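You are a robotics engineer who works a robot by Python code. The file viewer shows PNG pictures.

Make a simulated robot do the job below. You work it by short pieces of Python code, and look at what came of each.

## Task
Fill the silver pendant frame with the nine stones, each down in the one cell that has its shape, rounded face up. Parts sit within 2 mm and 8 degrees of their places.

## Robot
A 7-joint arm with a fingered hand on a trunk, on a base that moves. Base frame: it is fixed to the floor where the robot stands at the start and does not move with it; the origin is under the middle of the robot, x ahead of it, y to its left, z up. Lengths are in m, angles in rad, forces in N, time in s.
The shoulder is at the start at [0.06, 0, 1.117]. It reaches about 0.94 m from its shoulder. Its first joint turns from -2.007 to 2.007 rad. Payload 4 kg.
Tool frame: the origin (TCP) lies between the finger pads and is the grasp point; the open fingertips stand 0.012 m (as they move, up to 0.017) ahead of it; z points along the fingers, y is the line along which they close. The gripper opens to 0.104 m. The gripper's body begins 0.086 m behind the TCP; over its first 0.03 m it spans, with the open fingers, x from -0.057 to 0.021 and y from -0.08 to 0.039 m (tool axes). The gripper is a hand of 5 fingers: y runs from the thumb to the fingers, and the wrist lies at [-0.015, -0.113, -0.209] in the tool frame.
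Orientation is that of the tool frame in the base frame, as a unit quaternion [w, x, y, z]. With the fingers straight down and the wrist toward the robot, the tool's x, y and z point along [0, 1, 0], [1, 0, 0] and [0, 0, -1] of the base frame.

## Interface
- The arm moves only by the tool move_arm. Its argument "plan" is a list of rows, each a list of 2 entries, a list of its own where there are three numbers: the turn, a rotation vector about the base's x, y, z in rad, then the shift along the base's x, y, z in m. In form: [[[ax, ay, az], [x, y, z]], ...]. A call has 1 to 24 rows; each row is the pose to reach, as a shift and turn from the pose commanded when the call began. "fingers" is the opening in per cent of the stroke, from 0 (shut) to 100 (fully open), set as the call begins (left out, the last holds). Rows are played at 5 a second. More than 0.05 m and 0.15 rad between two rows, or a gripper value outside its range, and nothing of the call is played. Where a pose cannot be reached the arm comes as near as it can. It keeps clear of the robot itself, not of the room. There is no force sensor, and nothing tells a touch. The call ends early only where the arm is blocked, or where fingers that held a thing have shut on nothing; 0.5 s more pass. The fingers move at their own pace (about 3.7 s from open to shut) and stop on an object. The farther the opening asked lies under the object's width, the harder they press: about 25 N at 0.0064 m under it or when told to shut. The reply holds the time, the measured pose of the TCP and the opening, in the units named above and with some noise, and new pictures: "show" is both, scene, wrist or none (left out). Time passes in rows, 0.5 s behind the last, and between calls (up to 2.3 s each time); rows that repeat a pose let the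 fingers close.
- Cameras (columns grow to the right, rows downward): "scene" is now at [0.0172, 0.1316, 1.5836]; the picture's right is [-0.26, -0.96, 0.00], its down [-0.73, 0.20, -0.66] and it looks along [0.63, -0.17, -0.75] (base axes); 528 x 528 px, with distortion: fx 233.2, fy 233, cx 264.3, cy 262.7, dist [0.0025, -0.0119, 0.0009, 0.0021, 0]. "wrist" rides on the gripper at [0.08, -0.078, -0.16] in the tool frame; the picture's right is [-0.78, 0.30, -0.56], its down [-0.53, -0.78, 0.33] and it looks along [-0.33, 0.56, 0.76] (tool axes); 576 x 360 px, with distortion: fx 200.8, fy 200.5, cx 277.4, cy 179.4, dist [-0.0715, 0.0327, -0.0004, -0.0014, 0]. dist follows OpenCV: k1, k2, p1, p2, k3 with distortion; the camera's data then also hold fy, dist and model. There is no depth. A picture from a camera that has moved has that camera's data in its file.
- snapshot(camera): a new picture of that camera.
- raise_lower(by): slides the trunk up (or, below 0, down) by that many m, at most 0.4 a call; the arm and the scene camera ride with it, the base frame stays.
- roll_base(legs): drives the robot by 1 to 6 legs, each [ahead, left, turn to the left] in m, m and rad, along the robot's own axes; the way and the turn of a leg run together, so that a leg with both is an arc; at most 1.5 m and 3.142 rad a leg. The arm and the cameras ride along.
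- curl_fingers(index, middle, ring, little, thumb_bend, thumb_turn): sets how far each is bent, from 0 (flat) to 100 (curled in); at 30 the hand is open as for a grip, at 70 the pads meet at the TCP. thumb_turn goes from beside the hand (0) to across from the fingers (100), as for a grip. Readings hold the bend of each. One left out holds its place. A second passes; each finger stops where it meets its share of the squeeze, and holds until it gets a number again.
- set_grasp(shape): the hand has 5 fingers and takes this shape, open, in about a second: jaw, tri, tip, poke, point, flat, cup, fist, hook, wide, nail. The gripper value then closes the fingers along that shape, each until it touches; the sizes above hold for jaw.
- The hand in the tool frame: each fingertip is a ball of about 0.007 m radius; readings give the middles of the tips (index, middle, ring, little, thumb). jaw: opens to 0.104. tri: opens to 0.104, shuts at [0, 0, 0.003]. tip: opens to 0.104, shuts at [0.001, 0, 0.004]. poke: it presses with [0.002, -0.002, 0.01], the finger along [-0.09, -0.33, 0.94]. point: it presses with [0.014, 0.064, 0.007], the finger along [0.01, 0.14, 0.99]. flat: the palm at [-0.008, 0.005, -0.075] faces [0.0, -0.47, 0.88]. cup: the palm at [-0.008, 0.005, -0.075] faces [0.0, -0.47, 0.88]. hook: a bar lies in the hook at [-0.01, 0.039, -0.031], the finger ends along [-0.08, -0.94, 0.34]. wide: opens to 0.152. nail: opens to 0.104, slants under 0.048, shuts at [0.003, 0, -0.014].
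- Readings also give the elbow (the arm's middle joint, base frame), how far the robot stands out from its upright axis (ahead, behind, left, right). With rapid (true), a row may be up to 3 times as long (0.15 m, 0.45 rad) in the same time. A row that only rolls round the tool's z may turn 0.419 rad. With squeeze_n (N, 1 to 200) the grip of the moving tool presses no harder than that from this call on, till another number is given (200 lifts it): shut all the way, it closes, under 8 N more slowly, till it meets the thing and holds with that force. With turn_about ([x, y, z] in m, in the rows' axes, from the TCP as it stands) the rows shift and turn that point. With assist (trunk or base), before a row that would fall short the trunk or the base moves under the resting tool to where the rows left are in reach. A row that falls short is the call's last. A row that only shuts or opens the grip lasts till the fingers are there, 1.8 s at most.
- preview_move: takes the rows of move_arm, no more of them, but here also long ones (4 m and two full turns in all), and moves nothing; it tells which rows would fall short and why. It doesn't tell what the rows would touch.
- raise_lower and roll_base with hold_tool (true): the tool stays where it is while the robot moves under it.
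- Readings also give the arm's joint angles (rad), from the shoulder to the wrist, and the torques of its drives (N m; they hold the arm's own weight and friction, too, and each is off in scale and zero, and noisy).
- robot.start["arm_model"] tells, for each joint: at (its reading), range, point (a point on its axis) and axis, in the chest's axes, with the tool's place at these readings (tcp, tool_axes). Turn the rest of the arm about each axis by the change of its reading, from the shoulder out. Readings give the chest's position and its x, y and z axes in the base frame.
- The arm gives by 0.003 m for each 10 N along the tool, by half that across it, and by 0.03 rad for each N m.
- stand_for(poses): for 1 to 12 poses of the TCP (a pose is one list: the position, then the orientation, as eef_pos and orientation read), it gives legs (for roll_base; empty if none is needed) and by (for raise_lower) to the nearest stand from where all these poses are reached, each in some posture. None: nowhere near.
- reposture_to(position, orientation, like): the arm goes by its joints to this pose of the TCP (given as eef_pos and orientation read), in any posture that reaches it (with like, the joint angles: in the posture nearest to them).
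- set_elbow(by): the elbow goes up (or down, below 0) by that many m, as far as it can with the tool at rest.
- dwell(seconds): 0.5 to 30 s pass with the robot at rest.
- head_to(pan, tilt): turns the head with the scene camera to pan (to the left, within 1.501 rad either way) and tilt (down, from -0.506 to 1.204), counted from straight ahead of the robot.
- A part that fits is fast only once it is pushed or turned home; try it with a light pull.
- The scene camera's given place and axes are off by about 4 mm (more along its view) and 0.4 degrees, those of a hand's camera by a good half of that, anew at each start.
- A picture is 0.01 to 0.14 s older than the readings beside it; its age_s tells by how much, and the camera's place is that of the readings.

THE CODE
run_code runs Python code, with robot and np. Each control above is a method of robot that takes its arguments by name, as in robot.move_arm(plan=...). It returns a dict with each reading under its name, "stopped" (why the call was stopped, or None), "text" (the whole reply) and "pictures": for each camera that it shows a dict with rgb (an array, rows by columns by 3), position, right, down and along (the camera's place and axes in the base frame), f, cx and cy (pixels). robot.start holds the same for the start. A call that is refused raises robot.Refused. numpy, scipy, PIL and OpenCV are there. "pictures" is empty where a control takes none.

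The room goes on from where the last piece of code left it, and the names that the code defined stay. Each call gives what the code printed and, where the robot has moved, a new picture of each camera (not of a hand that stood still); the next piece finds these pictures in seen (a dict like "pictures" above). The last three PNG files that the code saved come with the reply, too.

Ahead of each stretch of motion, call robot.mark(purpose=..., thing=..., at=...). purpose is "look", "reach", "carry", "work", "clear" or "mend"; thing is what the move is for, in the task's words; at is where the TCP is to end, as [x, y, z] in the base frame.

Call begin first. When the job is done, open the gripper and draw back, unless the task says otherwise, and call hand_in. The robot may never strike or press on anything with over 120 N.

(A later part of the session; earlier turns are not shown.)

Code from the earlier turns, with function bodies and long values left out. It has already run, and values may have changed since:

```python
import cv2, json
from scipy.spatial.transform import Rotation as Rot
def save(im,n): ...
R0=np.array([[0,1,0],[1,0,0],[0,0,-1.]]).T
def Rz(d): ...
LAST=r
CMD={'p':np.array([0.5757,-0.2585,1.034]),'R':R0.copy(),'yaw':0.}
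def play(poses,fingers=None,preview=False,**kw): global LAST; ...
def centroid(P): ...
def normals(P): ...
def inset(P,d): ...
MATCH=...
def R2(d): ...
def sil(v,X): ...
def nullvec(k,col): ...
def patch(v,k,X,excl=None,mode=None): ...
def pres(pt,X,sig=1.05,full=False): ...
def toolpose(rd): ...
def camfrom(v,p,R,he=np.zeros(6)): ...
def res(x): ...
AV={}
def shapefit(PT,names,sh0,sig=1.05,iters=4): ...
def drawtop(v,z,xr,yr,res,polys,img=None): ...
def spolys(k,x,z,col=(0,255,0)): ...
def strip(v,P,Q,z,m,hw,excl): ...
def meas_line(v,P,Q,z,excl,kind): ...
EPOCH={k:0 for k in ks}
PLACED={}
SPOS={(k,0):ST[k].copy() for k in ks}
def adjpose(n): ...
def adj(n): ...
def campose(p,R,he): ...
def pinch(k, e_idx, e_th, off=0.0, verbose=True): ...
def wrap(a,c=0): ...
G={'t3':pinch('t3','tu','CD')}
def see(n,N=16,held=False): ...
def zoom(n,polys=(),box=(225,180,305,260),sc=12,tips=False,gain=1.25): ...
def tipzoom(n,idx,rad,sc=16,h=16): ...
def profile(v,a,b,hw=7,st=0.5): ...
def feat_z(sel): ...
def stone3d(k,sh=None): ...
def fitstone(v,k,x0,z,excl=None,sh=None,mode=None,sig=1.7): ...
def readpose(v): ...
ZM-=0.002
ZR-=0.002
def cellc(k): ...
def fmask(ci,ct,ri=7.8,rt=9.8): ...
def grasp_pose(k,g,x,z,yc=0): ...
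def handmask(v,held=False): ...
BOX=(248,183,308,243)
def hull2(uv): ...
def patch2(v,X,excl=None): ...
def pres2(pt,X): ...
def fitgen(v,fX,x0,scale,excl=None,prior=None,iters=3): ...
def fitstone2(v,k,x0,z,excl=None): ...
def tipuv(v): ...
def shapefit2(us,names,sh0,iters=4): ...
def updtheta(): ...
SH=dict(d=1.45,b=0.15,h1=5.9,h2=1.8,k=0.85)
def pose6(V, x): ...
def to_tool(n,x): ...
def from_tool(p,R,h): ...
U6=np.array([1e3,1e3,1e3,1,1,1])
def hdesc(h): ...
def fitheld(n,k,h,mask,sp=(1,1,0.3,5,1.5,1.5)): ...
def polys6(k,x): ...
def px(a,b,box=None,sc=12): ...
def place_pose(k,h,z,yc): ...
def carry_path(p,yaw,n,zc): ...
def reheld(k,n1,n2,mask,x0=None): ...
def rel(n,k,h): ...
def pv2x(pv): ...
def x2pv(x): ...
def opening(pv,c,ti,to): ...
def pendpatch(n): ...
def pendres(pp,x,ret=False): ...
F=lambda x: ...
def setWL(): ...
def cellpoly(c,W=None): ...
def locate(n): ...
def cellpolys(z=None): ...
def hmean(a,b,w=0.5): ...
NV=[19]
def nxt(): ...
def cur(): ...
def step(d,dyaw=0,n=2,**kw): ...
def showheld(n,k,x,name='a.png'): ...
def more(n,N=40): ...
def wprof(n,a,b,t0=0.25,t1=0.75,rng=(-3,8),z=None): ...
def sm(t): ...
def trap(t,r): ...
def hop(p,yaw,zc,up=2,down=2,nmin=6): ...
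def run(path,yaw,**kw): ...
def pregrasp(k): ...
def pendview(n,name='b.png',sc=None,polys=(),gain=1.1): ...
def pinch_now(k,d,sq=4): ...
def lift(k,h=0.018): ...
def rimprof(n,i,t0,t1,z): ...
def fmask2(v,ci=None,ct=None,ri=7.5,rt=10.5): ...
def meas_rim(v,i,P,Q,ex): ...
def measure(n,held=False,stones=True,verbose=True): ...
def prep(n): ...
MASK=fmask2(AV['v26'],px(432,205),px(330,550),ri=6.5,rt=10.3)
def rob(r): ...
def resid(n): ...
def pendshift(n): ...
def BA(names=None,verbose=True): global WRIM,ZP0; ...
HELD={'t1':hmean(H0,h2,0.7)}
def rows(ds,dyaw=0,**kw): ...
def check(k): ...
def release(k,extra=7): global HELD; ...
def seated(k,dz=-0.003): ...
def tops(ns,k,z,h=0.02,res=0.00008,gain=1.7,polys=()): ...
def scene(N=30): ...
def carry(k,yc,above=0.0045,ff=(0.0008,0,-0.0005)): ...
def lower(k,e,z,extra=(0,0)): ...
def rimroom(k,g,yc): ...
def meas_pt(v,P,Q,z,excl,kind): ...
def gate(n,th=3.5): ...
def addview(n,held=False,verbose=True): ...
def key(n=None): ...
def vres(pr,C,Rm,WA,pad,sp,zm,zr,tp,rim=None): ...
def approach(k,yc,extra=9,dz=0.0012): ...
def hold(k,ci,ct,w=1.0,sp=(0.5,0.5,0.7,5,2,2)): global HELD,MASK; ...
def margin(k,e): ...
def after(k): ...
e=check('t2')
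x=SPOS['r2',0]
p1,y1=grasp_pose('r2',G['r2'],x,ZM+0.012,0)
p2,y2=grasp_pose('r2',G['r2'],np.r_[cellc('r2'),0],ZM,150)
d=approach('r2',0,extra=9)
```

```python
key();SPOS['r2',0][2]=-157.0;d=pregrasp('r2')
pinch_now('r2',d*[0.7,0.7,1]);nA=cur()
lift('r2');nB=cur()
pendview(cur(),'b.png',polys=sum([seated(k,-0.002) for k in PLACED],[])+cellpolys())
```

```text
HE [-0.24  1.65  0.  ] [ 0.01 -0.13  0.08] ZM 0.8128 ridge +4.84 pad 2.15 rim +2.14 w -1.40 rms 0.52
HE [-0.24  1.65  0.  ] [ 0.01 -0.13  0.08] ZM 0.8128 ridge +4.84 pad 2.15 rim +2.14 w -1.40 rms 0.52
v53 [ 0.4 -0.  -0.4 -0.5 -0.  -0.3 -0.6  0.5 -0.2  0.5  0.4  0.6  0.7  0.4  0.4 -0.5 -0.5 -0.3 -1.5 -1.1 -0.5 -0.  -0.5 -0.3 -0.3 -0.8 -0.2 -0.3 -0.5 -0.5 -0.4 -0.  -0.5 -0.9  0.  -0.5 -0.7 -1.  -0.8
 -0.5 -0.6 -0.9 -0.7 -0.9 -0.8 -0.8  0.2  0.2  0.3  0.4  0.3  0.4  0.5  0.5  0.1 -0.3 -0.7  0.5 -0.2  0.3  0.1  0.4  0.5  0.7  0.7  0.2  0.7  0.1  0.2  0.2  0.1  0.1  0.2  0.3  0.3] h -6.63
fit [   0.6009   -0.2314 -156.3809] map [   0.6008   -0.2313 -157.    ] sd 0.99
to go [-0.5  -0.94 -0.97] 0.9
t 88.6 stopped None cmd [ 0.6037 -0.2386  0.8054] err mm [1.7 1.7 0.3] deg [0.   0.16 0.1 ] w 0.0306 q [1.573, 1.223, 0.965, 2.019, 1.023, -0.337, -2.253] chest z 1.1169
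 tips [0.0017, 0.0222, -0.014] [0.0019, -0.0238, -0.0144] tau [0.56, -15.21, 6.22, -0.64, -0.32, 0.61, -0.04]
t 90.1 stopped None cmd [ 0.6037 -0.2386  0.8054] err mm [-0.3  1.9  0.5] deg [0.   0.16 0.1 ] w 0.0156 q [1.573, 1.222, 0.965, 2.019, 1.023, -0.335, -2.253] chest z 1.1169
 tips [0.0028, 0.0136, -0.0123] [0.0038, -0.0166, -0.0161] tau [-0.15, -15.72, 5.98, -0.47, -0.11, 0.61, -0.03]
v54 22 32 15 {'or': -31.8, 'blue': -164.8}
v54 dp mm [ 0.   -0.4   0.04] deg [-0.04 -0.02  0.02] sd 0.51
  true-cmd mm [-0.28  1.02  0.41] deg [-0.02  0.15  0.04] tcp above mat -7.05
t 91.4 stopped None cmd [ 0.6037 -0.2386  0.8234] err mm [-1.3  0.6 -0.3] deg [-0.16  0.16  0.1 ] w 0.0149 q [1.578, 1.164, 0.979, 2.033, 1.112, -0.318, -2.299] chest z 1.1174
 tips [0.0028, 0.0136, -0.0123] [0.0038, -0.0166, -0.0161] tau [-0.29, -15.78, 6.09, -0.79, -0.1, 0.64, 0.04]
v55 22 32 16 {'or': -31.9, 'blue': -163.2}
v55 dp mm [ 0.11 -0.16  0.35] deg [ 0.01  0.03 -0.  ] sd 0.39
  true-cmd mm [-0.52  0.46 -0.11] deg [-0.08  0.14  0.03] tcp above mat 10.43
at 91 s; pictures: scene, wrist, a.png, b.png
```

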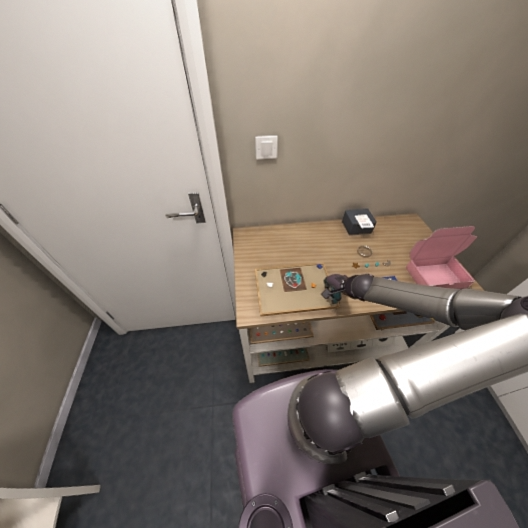

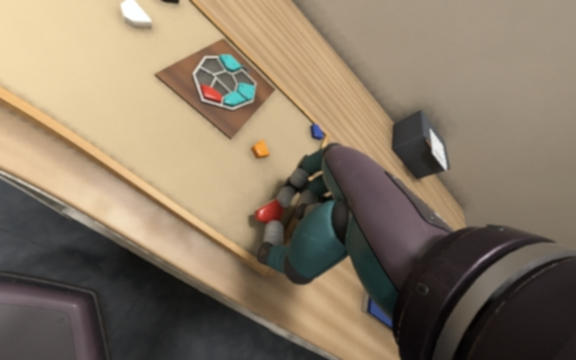

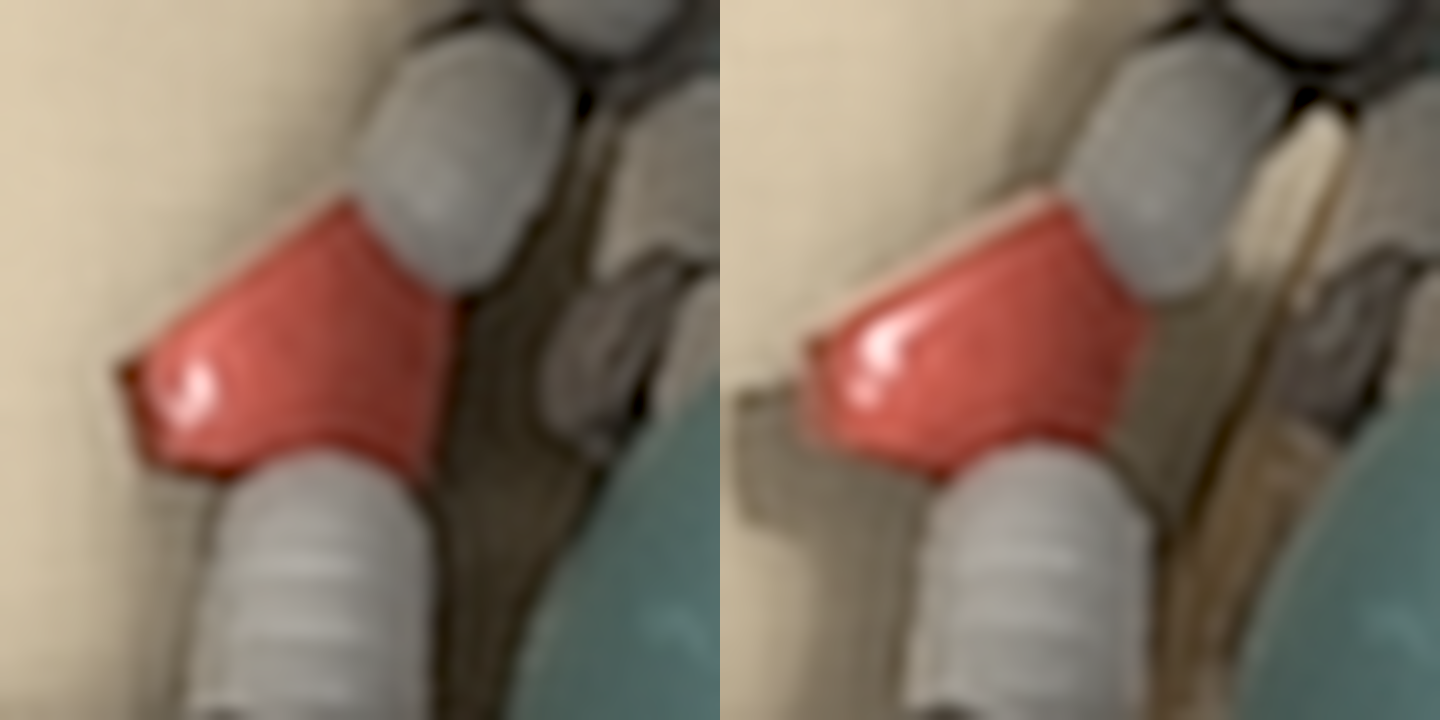

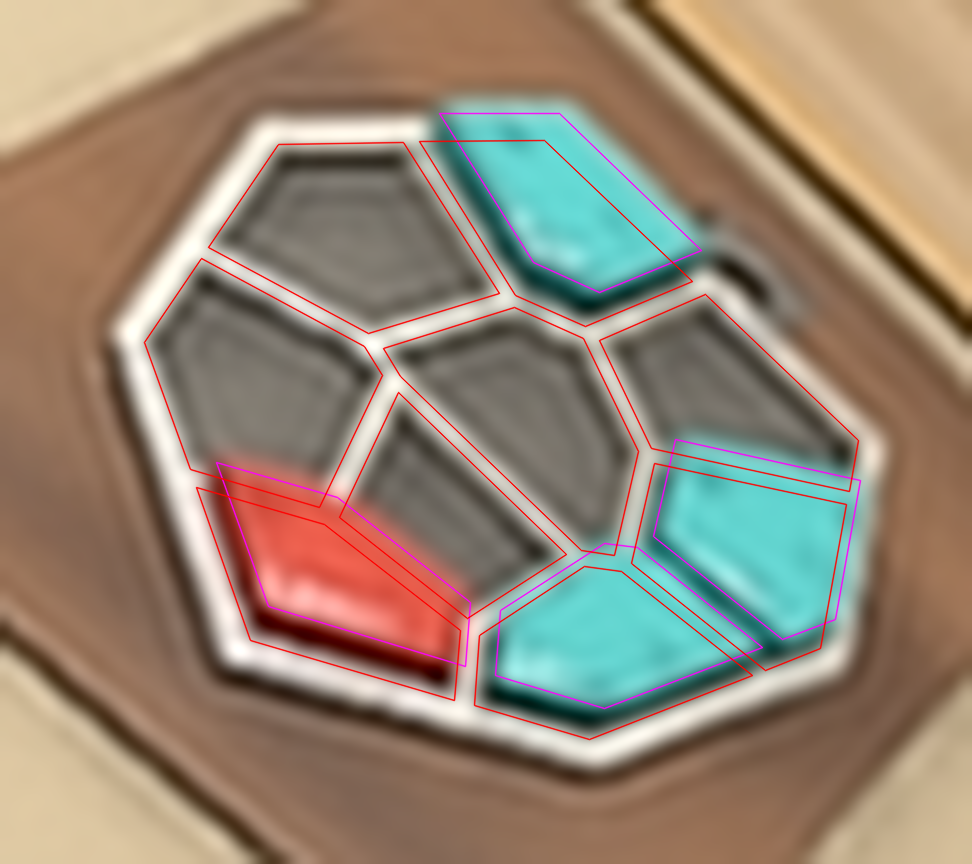

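```python
import inspect
print(CMD, cur())
```

```text
{'p': array([ 0.6037, -0.2386,  0.8234]), 'R': array([[ 0.0328,  0.9995,  0.    ],
       [ 0.9995, -0.0328,  0.    ],
       [ 0.    ,  0.    , -1.    ]]), 'yaw': np.float64(-1.880906574221342)} v55
at 91 s; pictures: none, as the robot has not moved
```

```python
hold('r2',(432,205),(325,552),sp=(2,2,1,10,8,8))
see(nxt(),40,held=True)
h3,x3=fitheld(cur(),'r2',HELD['r2'],MASK,sp=(2,2,1,10,8,8))
save(np.hstack([zoom(n,box=BOX,gain=1.5) for n in ('v54','v55',cur())]),'a.png')
```

```text
before [  -2.82    6.23    7.04 -155.16    0.03   -0.15]
on mat [  -2.39    7.      7.05 -156.71    0.03   -0.15] sd 0.87
v55 held [  -2.91    9.15    6.71 -162.03    2.19   -3.6 ] sd 1.05 [0.18 0.16 0.3  0.42 0.84 1.02]
v56 22 32 16 {'or': -31.9, 'blue': -163.2}
v56 dp mm [ 0.11 -0.16  0.35] deg [ 0.01  0.02 -0.  ] sd 0.39
  true-cmd mm [-0.52  0.46 -0.11] deg [-0.08  0.14  0.03] tcp above mat 10.44
v56 held [  -2.98    9.13    6.68 -162.17    3.11   -4.92] sd 1.03 [0.18 0.16 0.3  0.43 0.9  1.09]
at 91 s; pictures: b.png
```

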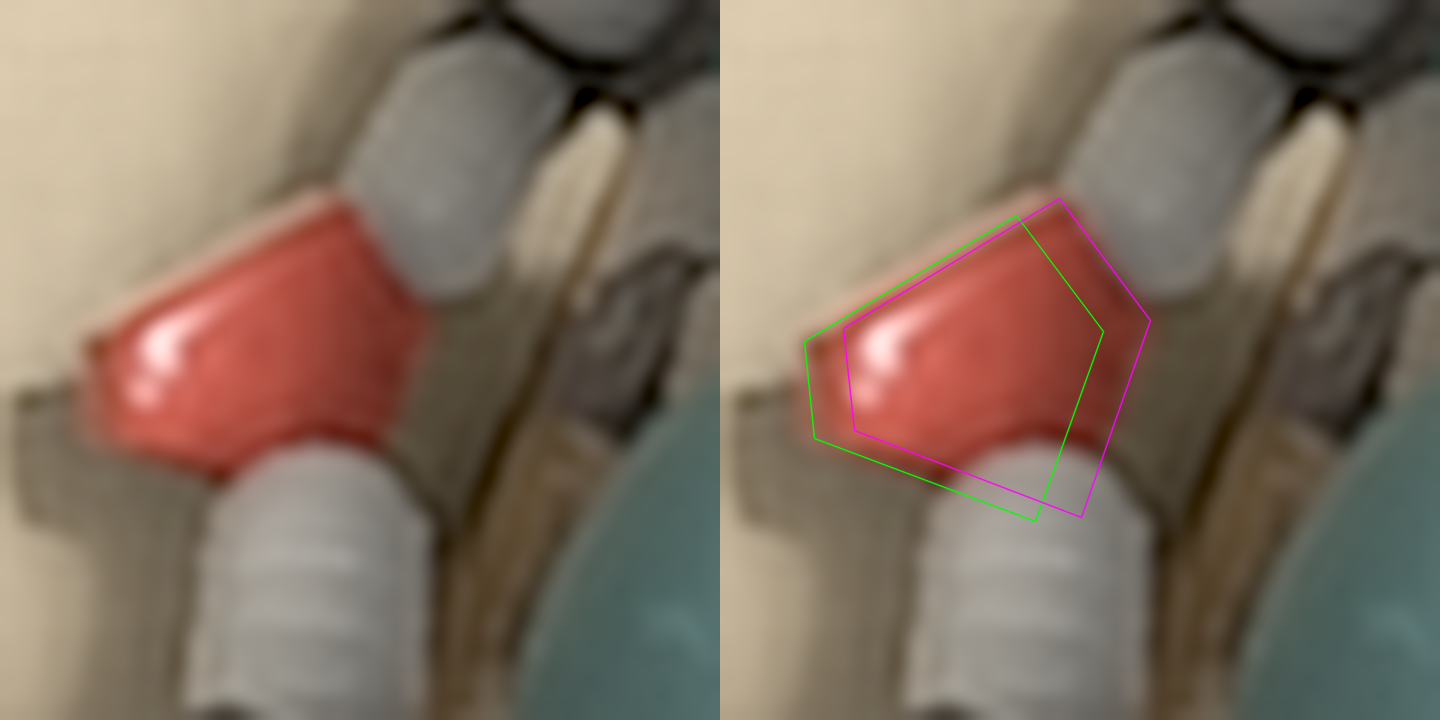

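```python
save(np.hstack([zoom(n,box=BOX,gain=1.5,sc=8) for n in ('v54','v55',cur())]),'a.png')
print(G['r2'])
for n in ('v54','v55','v56'): print(AV[n]['read']['fingertips'], AV[n]['read'].get('time'))
print(LAST.keys())
```

```text
(array([0.0004, 0.0043]), np.float64(156.02485488481554), np.float64(0.020396005041063828))
[[0.0028, 0.0136, -0.0123], [-0.0076, -0.004, -0.0545], [-0.0248, -0.0069, -0.0608], [-0.036, -0.0077, -0.0668], [0.0038, -0.0166, -0.0161]] 90.1
[[0.0028, 0.0136, -0.0123], [-0.0079, -0.0037, -0.0534], [-0.0252, -0.0056, -0.0616], [-0.036, -0.0077, -0.0668], [0.0038, -0.0166, -0.0161]] 91.4
[[0.0028, 0.0136, -0.0123], [-0.0079, -0.0037, -0.0534], [-0.0252, -0.0056, -0.0616], [-0.036, -0.0077, -0.0668], [0.0038, -0.0166, -0.0161]] 91.4
dict_keys(['stopped', 'text', 'time', 'eef_pos', 'orientation', 'width', 'shape', 'bend', 'fingertips', 'joint angles', 'joint torques', 'elbow', "joints allow a turn about the tool's z of", 'trunk travel left (down, up)', 'robot x, y, heading', 'stands out', 'chest position', 'chest axes', 'head pan, tilt', 'pictures'])
at 91 s; pictures: a.png
```

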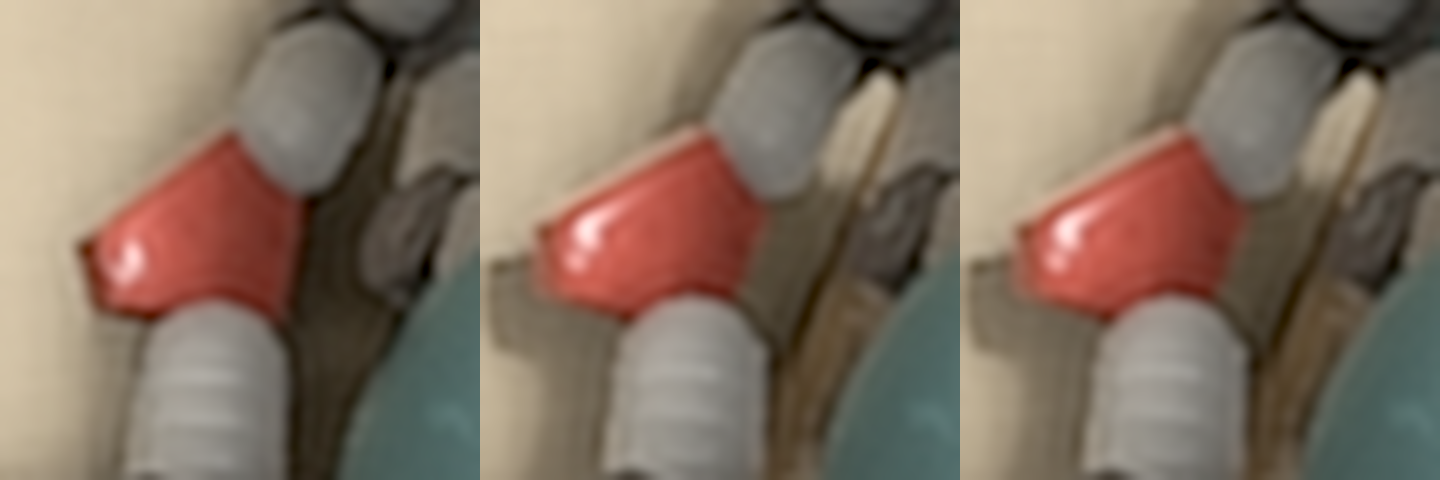

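```python
r=robot.dwell(seconds=1.0);print(r['fingertips'][0],r['fingertips'][4],r['width'],r['time']);LAST=r
see(nxt(),40,held=True)
h=h3
for i in range(3):h,x3=fitheld(cur(),'r2',h,MASK,sp=(3,3,2,10,12,12))
save(np.hstack([zoom('v56',box=BOX,gain=1.5,sc=8),zoom(cur(),box=BOX,gain=1.5,sc=8),zoom(cur(),polys6('r2',x3),box=BOX,gain=1.5,sc=8)]),'a.png')
```

```text
[0.0028, 0.0136, -0.0123] [0.0038, -0.0166, -0.0161] 0.0149 92.4
v57 24 32 16 {'or': -31.4, 'blue': -163.0}
v57 dp mm [ 0.18 -0.12  0.48] deg [ 0.02  0.01 -0.  ] sd 0.43
  true-cmd mm [-0.41  0.4   0.23] deg [-0.08  0.13  0.03] tcp above mat 10.77
v57 held [  -3.      9.09    6.61 -162.13    3.81   -5.83] sd 1.02 [0.28 0.26 0.54 0.43 0.96 1.17]
v57 held [  -2.99    9.07    6.57 -162.14    3.9    -5.96] sd 1.02 [0.28 0.26 0.54 0.43 0.97 1.17]
v57 held [  -2.97    9.05    6.53 -162.14    3.91   -6.01] sd 1.02 [0.28 0.26 0.54 0.43 0.97 1.17]
at 92 s; pictures: scene, wrist, a.png
```

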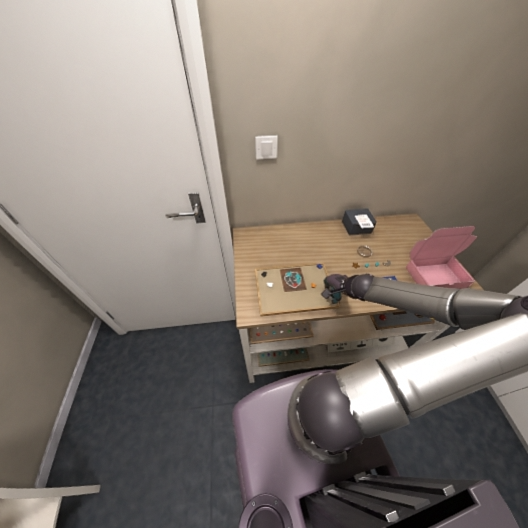

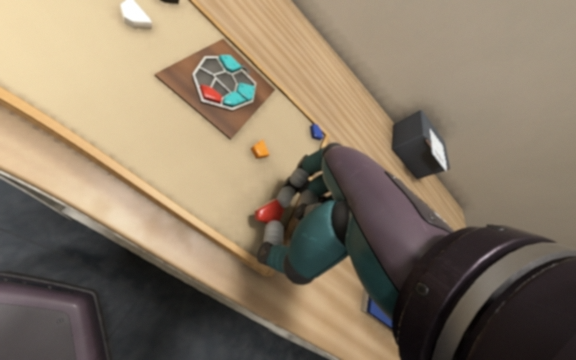

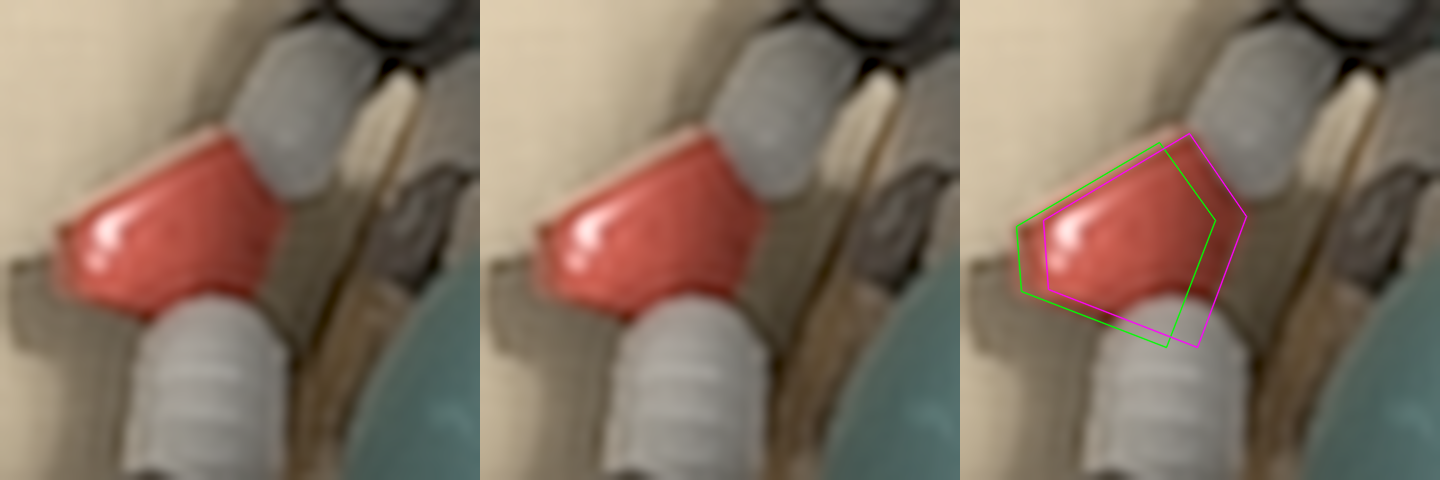

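```python
more(cur(),80)
def zr(n,box,sc=20,key_='rgb'):
    x0,y0,x1,y1=box;return cv2.resize(AV[n][key_][y0:y1,x0:x1].astype(np.float32),None,fx=sc,fy=sc,interpolation=cv2.INTER_CUBIC)
B2=(250,192,292,230)
save(np.hstack([zr('v54',B2,16),zr(cur(),B2,16)])*1.15,'a.png')
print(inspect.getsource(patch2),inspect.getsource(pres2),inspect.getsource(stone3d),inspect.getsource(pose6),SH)
for n in AV: print(n,end=' ')
```

```text
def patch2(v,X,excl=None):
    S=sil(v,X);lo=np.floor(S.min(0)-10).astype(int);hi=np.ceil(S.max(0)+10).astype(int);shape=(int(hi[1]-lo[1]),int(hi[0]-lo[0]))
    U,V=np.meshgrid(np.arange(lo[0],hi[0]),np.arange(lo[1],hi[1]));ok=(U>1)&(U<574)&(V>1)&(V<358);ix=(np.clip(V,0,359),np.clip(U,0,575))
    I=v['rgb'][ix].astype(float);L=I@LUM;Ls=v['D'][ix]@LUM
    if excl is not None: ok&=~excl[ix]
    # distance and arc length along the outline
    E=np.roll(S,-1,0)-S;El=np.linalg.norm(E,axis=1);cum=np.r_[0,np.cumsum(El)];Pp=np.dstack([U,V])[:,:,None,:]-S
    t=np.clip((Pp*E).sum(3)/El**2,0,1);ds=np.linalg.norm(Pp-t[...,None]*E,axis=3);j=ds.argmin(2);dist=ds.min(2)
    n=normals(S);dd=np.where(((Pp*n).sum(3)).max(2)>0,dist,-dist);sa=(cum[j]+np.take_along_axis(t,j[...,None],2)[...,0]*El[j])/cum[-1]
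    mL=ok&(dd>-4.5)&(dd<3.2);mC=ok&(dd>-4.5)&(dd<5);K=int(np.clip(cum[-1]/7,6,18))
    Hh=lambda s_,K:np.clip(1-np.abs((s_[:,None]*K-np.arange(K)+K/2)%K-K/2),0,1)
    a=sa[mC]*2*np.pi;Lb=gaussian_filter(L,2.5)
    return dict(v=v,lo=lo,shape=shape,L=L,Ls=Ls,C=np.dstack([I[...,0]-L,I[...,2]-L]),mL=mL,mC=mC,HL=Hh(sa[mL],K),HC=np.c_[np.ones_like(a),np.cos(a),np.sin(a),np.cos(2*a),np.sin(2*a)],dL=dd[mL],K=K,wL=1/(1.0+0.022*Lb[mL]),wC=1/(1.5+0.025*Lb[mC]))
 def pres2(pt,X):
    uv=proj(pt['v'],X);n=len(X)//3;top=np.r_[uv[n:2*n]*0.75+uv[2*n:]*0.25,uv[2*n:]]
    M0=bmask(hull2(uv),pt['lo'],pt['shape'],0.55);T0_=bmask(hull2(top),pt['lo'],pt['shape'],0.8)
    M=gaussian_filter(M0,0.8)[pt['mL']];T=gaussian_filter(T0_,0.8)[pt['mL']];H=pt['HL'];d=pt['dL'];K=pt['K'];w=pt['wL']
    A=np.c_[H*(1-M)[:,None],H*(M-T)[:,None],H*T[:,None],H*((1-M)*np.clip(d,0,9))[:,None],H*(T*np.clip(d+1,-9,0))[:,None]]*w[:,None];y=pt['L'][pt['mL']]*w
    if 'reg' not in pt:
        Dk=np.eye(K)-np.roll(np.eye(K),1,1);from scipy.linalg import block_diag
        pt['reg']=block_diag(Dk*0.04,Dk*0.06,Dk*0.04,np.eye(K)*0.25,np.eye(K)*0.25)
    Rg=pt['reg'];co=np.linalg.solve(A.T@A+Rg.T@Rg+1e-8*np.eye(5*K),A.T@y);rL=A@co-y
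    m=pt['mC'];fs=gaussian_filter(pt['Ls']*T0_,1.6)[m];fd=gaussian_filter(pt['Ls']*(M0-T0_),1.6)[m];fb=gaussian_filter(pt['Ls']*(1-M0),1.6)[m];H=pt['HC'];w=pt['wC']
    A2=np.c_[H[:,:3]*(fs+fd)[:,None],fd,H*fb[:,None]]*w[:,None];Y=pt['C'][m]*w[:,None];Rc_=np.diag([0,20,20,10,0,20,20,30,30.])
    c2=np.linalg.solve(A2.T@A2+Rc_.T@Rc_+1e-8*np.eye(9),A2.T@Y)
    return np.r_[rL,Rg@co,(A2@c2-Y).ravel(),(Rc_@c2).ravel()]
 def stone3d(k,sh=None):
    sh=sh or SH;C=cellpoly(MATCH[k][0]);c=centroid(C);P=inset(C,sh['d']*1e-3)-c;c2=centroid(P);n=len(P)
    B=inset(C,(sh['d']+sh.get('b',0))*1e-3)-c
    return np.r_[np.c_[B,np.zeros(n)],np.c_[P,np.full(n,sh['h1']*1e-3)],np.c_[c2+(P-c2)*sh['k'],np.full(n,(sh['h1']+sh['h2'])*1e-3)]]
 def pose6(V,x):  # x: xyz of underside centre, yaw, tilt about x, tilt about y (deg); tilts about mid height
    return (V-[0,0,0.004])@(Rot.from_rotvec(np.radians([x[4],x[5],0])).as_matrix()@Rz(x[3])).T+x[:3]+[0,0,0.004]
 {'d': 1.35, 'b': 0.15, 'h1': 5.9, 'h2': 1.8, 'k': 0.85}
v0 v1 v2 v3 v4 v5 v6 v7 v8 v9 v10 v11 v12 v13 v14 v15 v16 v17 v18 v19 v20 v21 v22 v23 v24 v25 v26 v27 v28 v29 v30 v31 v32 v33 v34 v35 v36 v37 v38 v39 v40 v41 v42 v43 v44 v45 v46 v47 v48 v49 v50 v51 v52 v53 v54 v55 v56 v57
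at 92 s; pictures: a.png
```

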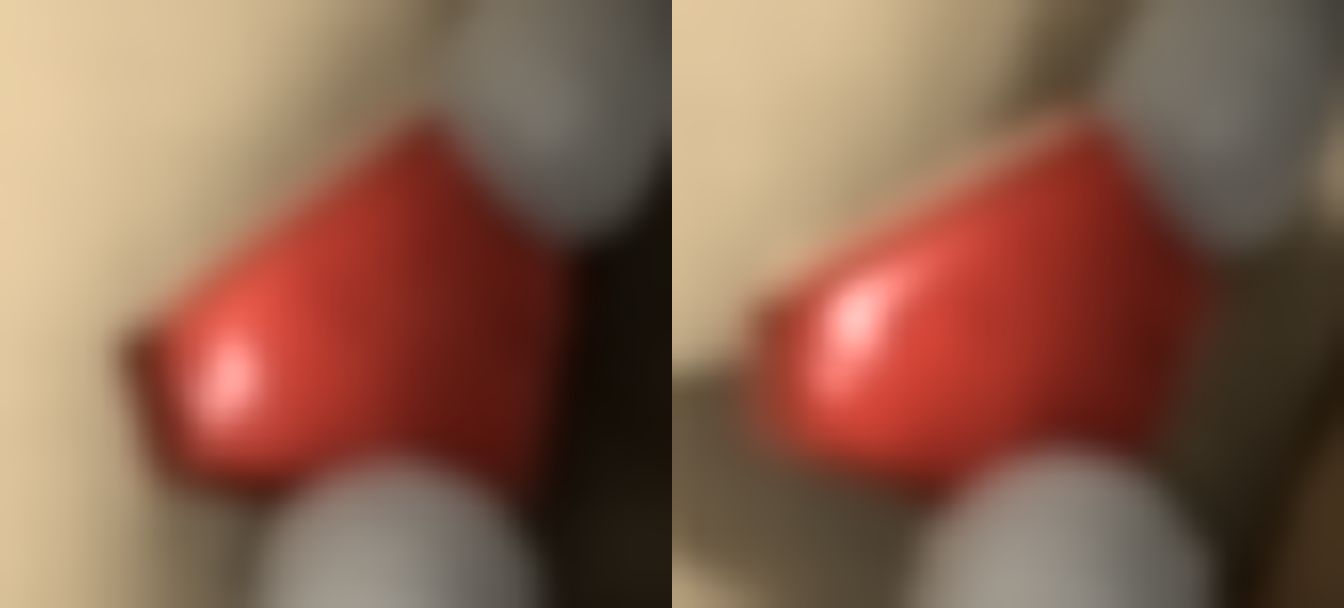

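```python
for i in range(20,58):
    n=f'v{i}';rd=AV[n]['read'];p,R=adjpose(n)
    print(n,rd['time'],'w',rd['width'],rd['fingertips'][0],rd['fingertips'][4],'p',p[:2].round(4),'z %.2f'%((p[2]-ZM)*1e3),'yaw %.1f'%np.degrees(np.arctan2(R[1,1],R[0,1])),rd['bend'])
```

```text
v20 37.7 w 0.0108 [0.0033, 0.0114, -0.0141] [0.0016, -0.0141, -0.0154] p [ 0.7049 -0.1497] z -2.12 yaw 70.0 [74.0, 98.0, 100.0, 100.0, 50.0, 100.0]
v21 38.3 w 0.011 [0.0033, 0.0114, -0.0141] [0.0019, -0.0145, -0.0154] p [ 0.7054 -0.1497] z -2.00 yaw 70.0 [74.0, 98.0, 100.0, 100.0, 50.0, 100.0]
v22 39.1 w 0.011 [0.0033, 0.0114, -0.0141] [0.0019, -0.0145, -0.0154] p [ 0.7052 -0.1497] z -2.06 yaw 69.9 [74.0, 98.0, 100.0, 100.0, 50.0, 100.0]
v23 39.7 w 0.0109 [0.0033, 0.0114, -0.0141] [0.0019, -0.0145, -0.0154] p [ 0.7053 -0.1496] z -2.35 yaw 69.9 [74.0, 98.0, 100.0, 100.0, 50.0, 100.0]
v24 40.9 w 0.0211 [0.0035, 0.0174, -0.0141] [0.0019, -0.0176, -0.0159] p [ 0.705  -0.1497] z -3.03 yaw 70.0 [73.0, 98.0, 99.0, 100.0, 50.0, 100.0]
v25 43.6 w 0.0285 [0.0018, 0.0222, -0.0144] [0.0017, -0.0222, -0.0154] p [ 0.6288 -0.0635] z -6.28 yaw 47.8 [70.0, 93.0, 95.0, 96.0, 50.0, 100.0]
v26 45.9 w 0.0143 [0.0029, 0.0138, -0.0127] [0.0022, -0.0155, -0.0157] p [ 0.6291 -0.0622] z -7.28 yaw 47.7 [73.0, 97.0, 99.0, 100.0, 50.0, 100.0]
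v27 47.2 w 0.0144 [0.0029, 0.0138, -0.0127] [0.0035, -0.0164, -0.0148] p [ 0.629  -0.0618] z 9.94 yaw 47.7 [73.0, 98.0, 100.0, 100.0, 50.0, 100.0]
v28 49.8 w 0.0144 [0.0029, 0.0138, -0.0127] [0.0035, -0.0164, -0.0148] p [ 0.7287 -0.1542] z 2.55 yaw 105.8 [73.0, 98.0, 100.0, 100.0, 50.0, 100.0]
v29 50.8 w 0.0144 [0.0029, 0.0138, -0.0127] [0.0035, -0.0164, -0.0148] p [ 0.7279 -0.1527] z -0.32 yaw 105.8 [73.0, 98.0, 100.0, 100.0, 50.0, 100.0]
v30 51.5 w 0.0149 [0.0027, 0.0139, -0.0138] [0.0035, -0.0164, -0.0148] p [ 0.728  -0.1527] z -0.71 yaw 105.8 [73.0, 98.0, 100.0, 100.0, 50.0, 100.0]
v31 52.9 w 0.0155 [0.0026, 0.0152, -0.0143] [0.0035, -0.0164, -0.0148] p [ 0.7284 -0.1532] z -1.43 yaw 105.9 [73.0, 98.0, 100.0, 100.0, 50.0, 100.0]
v32 53.7 w 0.0158 [0.0026, 0.0152, -0.0143] [0.0034, -0.015, -0.0163] p [ 0.7282 -0.1538] z -1.34 yaw 105.9 [73.0, 98.0, 100.0, 100.0, 50.0, 100.0]
v33 55.2 w 0.0255 [0.003, 0.02, -0.0144] [0.0019, -0.0202, -0.015] p [ 0.7279 -0.1548] z -3.23 yaw 105.8 [71.0, 93.0, 95.0, 97.0, 50.0, 100.0]
v34 56.7 w 0.0255 [0.003, 0.02, -0.0144] [0.0019, -0.0202, -0.015] p [ 0.7267 -0.151 ] z 0.49 yaw 105.9 [71.0, 93.0, 95.0, 96.0, 50.0, 100.0]
v35 59.5 w 0.0231 [0.0019, 0.0192, -0.0141] [0.002, -0.0191, -0.0155] p [ 0.61   -0.1209] z -5.28 yaw 66.1 [72.0, 93.0, 95.0, 96.0, 50.0, 100.0]
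v36 61.7 w 0.0116 [0.0033, 0.0114, -0.0139] [0.0033, -0.0142, -0.0154] p [ 0.6086 -0.1213] z -8.02 yaw 66.1 [74.0, 96.0, 98.0, 99.0, 50.0, 100.0]
v37 63.1 w 0.0105 [0.0043, 0.0116, -0.014] [0.0033, -0.0142, -0.0154] p [ 0.6074 -0.1216] z 9.17 yaw 66.1 [74.0, 98.0, 100.0, 100.0, 50.0, 100.0]
v38 65.3 w 0.0105 [0.0043, 0.0116, -0.014] [0.0033, -0.0142, -0.0154] p [ 0.6883 -0.1273] z 2.21 yaw 24.7 [74.0, 98.0, 100.0, 100.0, 50.0, 100.0]
v39 66.5 w 0.0105 [0.0043, 0.0116, -0.014] [0.0033, -0.0142, -0.0154] p [ 0.6903 -0.1292] z -1.31 yaw 24.8 [74.0, 98.0, 100.0, 100.0, 50.0, 100.0]
v40 67.4 w 0.0105 [0.0043, 0.0116, -0.014] [0.0033, -0.0142, -0.0154] p [ 0.6896 -0.128 ] z -1.60 yaw 24.7 [74.0, 98.0, 100.0, 100.0, 50.0, 100.0]
v41 67.9 w 0.0106 [0.0043, 0.0116, -0.014] [0.0033, -0.0142, -0.0154] p [ 0.6895 -0.1279] z -1.68 yaw 24.7 [74.0, 98.0, 100.0, 100.0, 50.0, 100.0]
v42 68.5 w 0.0106 [0.0043, 0.0116, -0.014] [0.0033, -0.0142, -0.0154] p [ 0.6891 -0.1285] z -1.49 yaw 24.7 [74.0, 98.0, 100.0, 100.0, 50.0, 100.0]
v43 70.0 w 0.0199 [0.0028, 0.0167, -0.0145] [0.0029, -0.0181, -0.0151] p [ 0.6892 -0.1289] z -1.37 yaw 24.7 [72.0, 93.0, 96.0, 97.0, 50.0, 100.0]
v44 73.0 w 0.028 [0.0028, 0.0207, -0.0139] [0.003, -0.0224, -0.0153] p [ 0.6092 -0.1713] z -6.40 yaw -11.1 [71.0, 93.0, 95.0, 96.0, 50.0, 100.0]
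v45 75.3 w 0.0156 [0.0034, 0.014, -0.0139] [0.0037, -0.0158, -0.0148] p [ 0.6101 -0.173 ] z -7.46 yaw -11.0 [73.0, 97.0, 99.0, 100.0, 50.0, 100.0]
v46 76.6 w 0.0155 [0.0034, 0.014, -0.0139] [0.0031, -0.0174, -0.0144] p [ 0.6098 -0.1743] z 10.30 yaw -11.0 [73.0, 97.0, 99.0, 100.0, 50.0, 100.0]
v47 79.8 w 0.0151 [0.0034, 0.014, -0.0139] [0.0026, -0.0181, -0.0145] p [ 0.752  -0.1246] z 2.86 yaw 67.4 [73.0, 97.0, 99.0, 100.0, 50.0, 100.0]
v48 80.5 w 0.0151 [0.0034, 0.014, -0.0139] [0.0026, -0.0181, -0.0145] p [ 0.752  -0.1248] z -0.27 yaw 67.3 [73.0, 97.0, 99.0, 100.0, 50.0, 100.0]
v49 81.1 w 0.0151 [0.0034, 0.014, -0.0139] [0.0026, -0.0181, -0.0145] p [ 0.7511 -0.1246] z -0.21 yaw 67.4 [73.0, 97.0, 99.0, 100.0, 50.0, 100.0]
v50 81.6 w 0.0151 [0.0034, 0.014, -0.0139] [0.0026, -0.0181, -0.0145] p [ 0.7506 -0.1254] z 0.07 yaw 67.4 [73.0, 97.0, 99.0, 100.0, 50.0, 100.0]
v51 82.3 w 0.0151 [0.0034, 0.014, -0.0139] [0.0026, -0.0181, -0.0145] p [ 0.7518 -0.1251] z -0.50 yaw 67.3 [73.0, 97.0, 99.0, 100.0, 50.0, 100.0]
v52 83.6 w 0.027 [0.0023, 0.0199, -0.0136] [0.0017, -0.0216, -0.0146] p [ 0.752  -0.1242] z -0.00 yaw 67.4 [71.0, 97.0, 99.0, 100.0, 50.0, 100.0]
v53 87.9 w 0.0306 [0.0017, 0.0222, -0.014] [0.0019, -0.0238, -0.0144] p [ 0.6042 -0.237 ] z -6.63 yaw -1.9 [70.0, 93.0, 95.0, 96.0, 50.0, 100.0]
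v54 90.1 w 0.0156 [0.0028, 0.0136, -0.0123] [0.0038, -0.0166, -0.0161] p [ 0.6034 -0.2376] z -7.05 yaw -1.8 [73.0, 97.0, 99.0, 100.0, 50.0, 100.0]
v55 91.4 w 0.0149 [0.0028, 0.0136, -0.0123] [0.0038, -0.0166, -0.0161] p [ 0.6032 -0.2382] z 10.43 yaw -1.9 [73.0, 98.0, 100.0, 100.0, 50.0, 100.0]
v56 91.4 w 0.0149 [0.0028, 0.0136, -0.0123] [0.0038, -0.0166, -0.0161] p [ 0.6032 -0.2382] z 10.44 yaw -1.9 [73.0, 98.0, 100.0, 100.0, 50.0, 100.0]
v57 92.4 w 0.0149 [0.0028, 0.0136, -0.0123] [0.0038, -0.0166, -0.0161] p [ 0.6033 -0.2382] z 10.77 yaw -1.9 [73.0, 98.0, 100.0, 100.0, 50.0, 100.0]
at 92 s; pictures: none, as the robot has not moved
```

```python
from scipy.ndimage import map_coordinates
from scipy.optimize import least_squares
def shift(a,b,c,r):
    U,V=np.meshgrid(np.arange(-r,r+.1,0.5),np.arange(-r,r+.1,0.5));m=U**2+V**2<=r*r;U=U[m]+c[0];V=V[m]+c[1]
    A=AV[a]['rgb'][...,2].astype(float);B=AV[b]['rgb'][...,2].astype(float);y=map_coordinates(A,[V,U],order=3)
    def f(d):
        z=map_coordinates(B,[V+d[1],U+d[0]],order=3);M=np.c_[z,np.ones_like(z)];return M@np.linalg.lstsq(M,y,rcond=None)[0]-y
    s=least_squares(f,[0.01,0.01],diff_step=None,x_scale=1,method='lm');return s.x.round(2),round(s.fun.std()/y.std(),2)
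pairs=[('v26','v27'),('v36','v37'),('v45','v46'),('v54','v57')]
for a,b in pairs:
    ci=px(432,205) if a!='v36' else px(425,220);ct=px(325,500) if a!='v36' else px(338,470)
    print(a,b,'idx',shift(a,b,ci+np.array([0,2]),8),'joint',shift(a,b,px(530,45),7),'thumb',shift(a,b,ct,9))
save(np.vstack([np.hstack([zoom(p[i],box=BOX,gain=1.5,sc=6) for p in pairs]) for i in (0,1)]),'a.png')
```

```text
v26 v27 idx (array([-0.54, -0.31]), np.float64(0.2)) joint (array([-0.37, -0.25]), np.float64(0.05)) thumb (array([-0.68,  0.25]), np.float64(0.13))
v36 v37 idx (array([-0.69,  0.8 ]), np.float64(0.25)) joint (array([-0.45,  0.1 ]), np.float64(0.08)) thumb (array([-0.4 ,  0.09]), np.float64(0.12))
v45 v46 idx (array([-1.02,  1.08]), np.float64(0.4)) joint (array([0.01, 0.02]), np.float64(0.15)) thumb (array([-1.04,  1.  ]), np.float64(0.14))
v54 v57 idx (array([-0.23,  0.8 ]), np.float64(0.33)) joint (array([-0.15,  0.29]), np.float64(0.11)) thumb (array([-0.07, -0.74]), np.float64(0.1))
at 92 s; pictures: a.png
```

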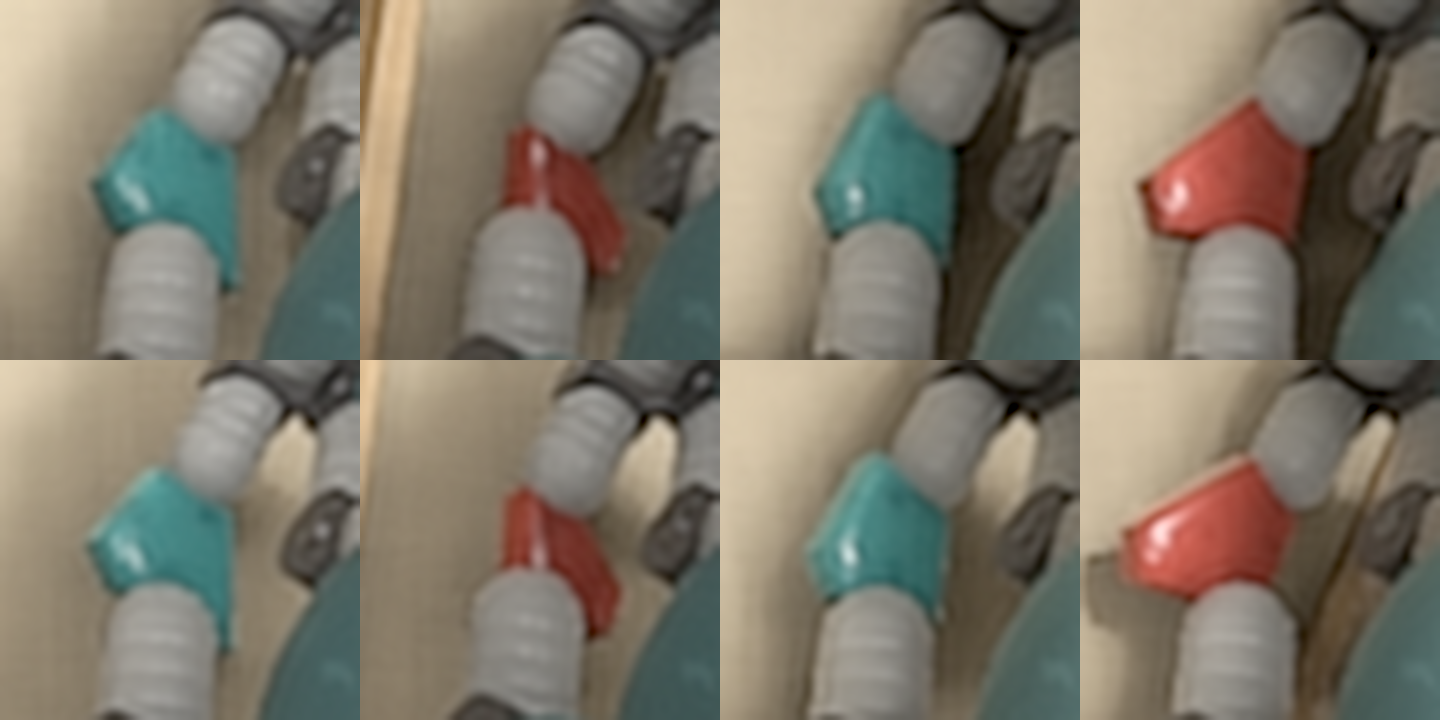

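```python
k='r2'
xm,sd,se=fitstone2(AV['v54'],k,SPOS[k,EPOCH[k]],ZM,MASK);H0=to_tool('v54',np.r_[xm[:2],ZM,xm[2],0,0])
def facey(k,h,xt,zt,sgn):
    V=stone3d(k);n=len(V)//3;P=V[n:2*n,:2];N=normals(P);Nt=np.c_[N,np.zeros(n)]@h[1].T;Pt=np.c_[P,np.zeros(n)]@h[1].T+h[0]
    i=int(np.argmax(sgn*Nt[:,1]));return Pt[i,1]-(Nt[i,0]*(xt-Pt[i,0])+Nt[i,2]*(zt-Pt[i,2]))/Nt[i,1],np.degrees(np.arctan2(Nt[i,0],sgn*Nt[i,1]))
for hh in (H0,h):print(facey(k,hh,0.003,-0.0075,1),facey(k,hh,0.003,-0.0075,-1))
yi0,yt0=facey(k,H0,0.003,-0.0075,1)[0],facey(k,H0,0.003,-0.0075,-1)[0]
n=cur();V=stone3d(k);x0=from_tool(*adjpose(n),H0);outs=[]
for spz,spt in((3,12),(0.3,12),(3,2),(0.3,2)):
    def pri(x):
        hh=to_tool(n,x);return np.r_[(x-x0)*U6/np.array([5,5,spz,20,spt,spt])*3,(facey(k,hh,0.003,-0.0075,1)[0]-yi0+0.0006)*1e3/0.3*3,(facey(k,hh,0.003,-0.0075,-1)[0]-yt0-0.0006)*1e3/0.3*3]
    x=x3
    for i in range(2):x,sd,se=fitgen(AV[n],lambda x:pose6(V,x),x,[1e-3,1e-3,1e-3,5,5,5],MASK,pri)
    hh=to_tool(n,x);outs.append((x,hh));print(spz,spt,hdesc(hh),'sd %.3f'%sd,pri(x)[-2:].round(1))
save(np.hstack([zoom('v54',polys6(k,np.r_[xm[:2],ZM,xm[2],0,0]),box=B2,gain=1.5,sc=16),zoom(n,polys6(k,outs[0][0]),box=B2,gain=1.5,sc=16)]),'a.png')
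```

```text
(np.float64(0.008825809580868699), np.float64(-16.152803144274706)) (np.float64(-0.010749531331780577), np.float64(-14.780695303041202))
(np.float64(0.007664163659933352), np.float64(-21.79298691736437)) (np.float64(-0.010937021965242837), np.float64(-9.18643893664872))
3 12 [  -2.27    8.78    5.72 -161.71    0.85   -3.46] sd 1.035 [ 1.3 -2.6]
0.3 12 [  -2.56    9.17    6.86 -160.78    0.08   -4.41] sd 1.067 [-1.2 -2.9]
3 2 [  -2.16    8.85    5.73 -161.89   -0.24   -0.84] sd 1.035 [ 1.1 -2.3]
0.3 2 [  -2.38    9.2     6.82 -161.     -0.76   -1.17] sd 1.069 [-1.6 -3. ]
at 92 s; pictures: a.png
```

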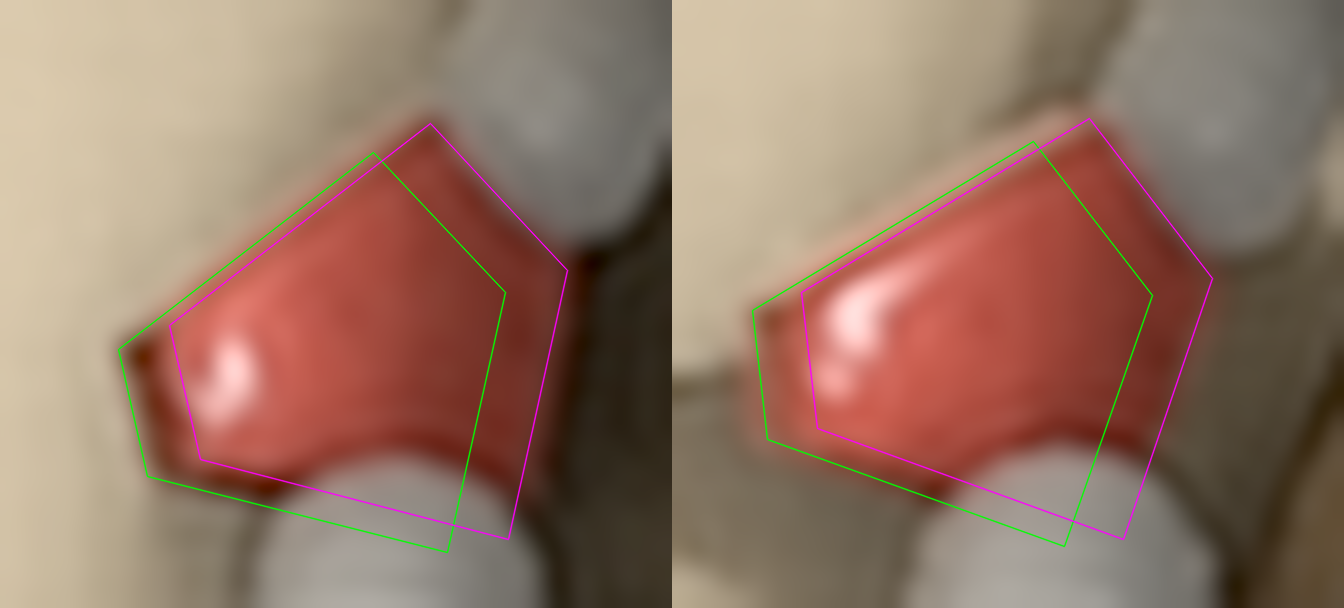

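```python
def mkh(d):
    x=np.array(d,float)/U6;Rs=Rot.from_rotvec(np.radians([x[4],x[5],0])).as_matrix()@Rz(x[3]);return R0.T@(x[:3]+[0,0,0.004]),R0.T@Rs
HELD={'r2':mkh([-2.45,8.9,6.0,-161.8,2.3,-4.5])};print(hdesc(HELD['r2']))
e=carry('r2',160,above=0.0058,ff=(0.0008,0,0))
```

```text
[  -2.45    8.9     6.   -161.8     2.3    -4.5 ]
t 97.9 stopped None cmd [ 0.745  -0.1372  0.8175] err mm [ 0.7  2.  -0.8] deg [ 0.03  0.16 -0.03] w 0.0151 q [0.333, 1.342, 0.23, 0.75, -0.154, 1.709, -2.993] chest z 1.1165
 tips [0.0035, 0.0141, -0.0141] [0.0038, -0.0166, -0.0161] tau [0.76, -24.9, 0.95, -5.44, 0.11, 0.85, -0.03]
v58 3 10 18 {'or': -32.5, 'blue': -165.3}
v58 dp mm [-0.41  0.45 -0.2 ] deg [-0.01  0.08 -0.04] sd 0.60
  true-cmd mm [ 0.46  1.61 -0.96] deg [ 0.02  0.23 -0.21] tcp above mat 3.68
stone - cell [ 1.26  1.61  4.84 -0.21 -0.74  5.23]
at 98 s; pictures: scene, wrist, a.png
```

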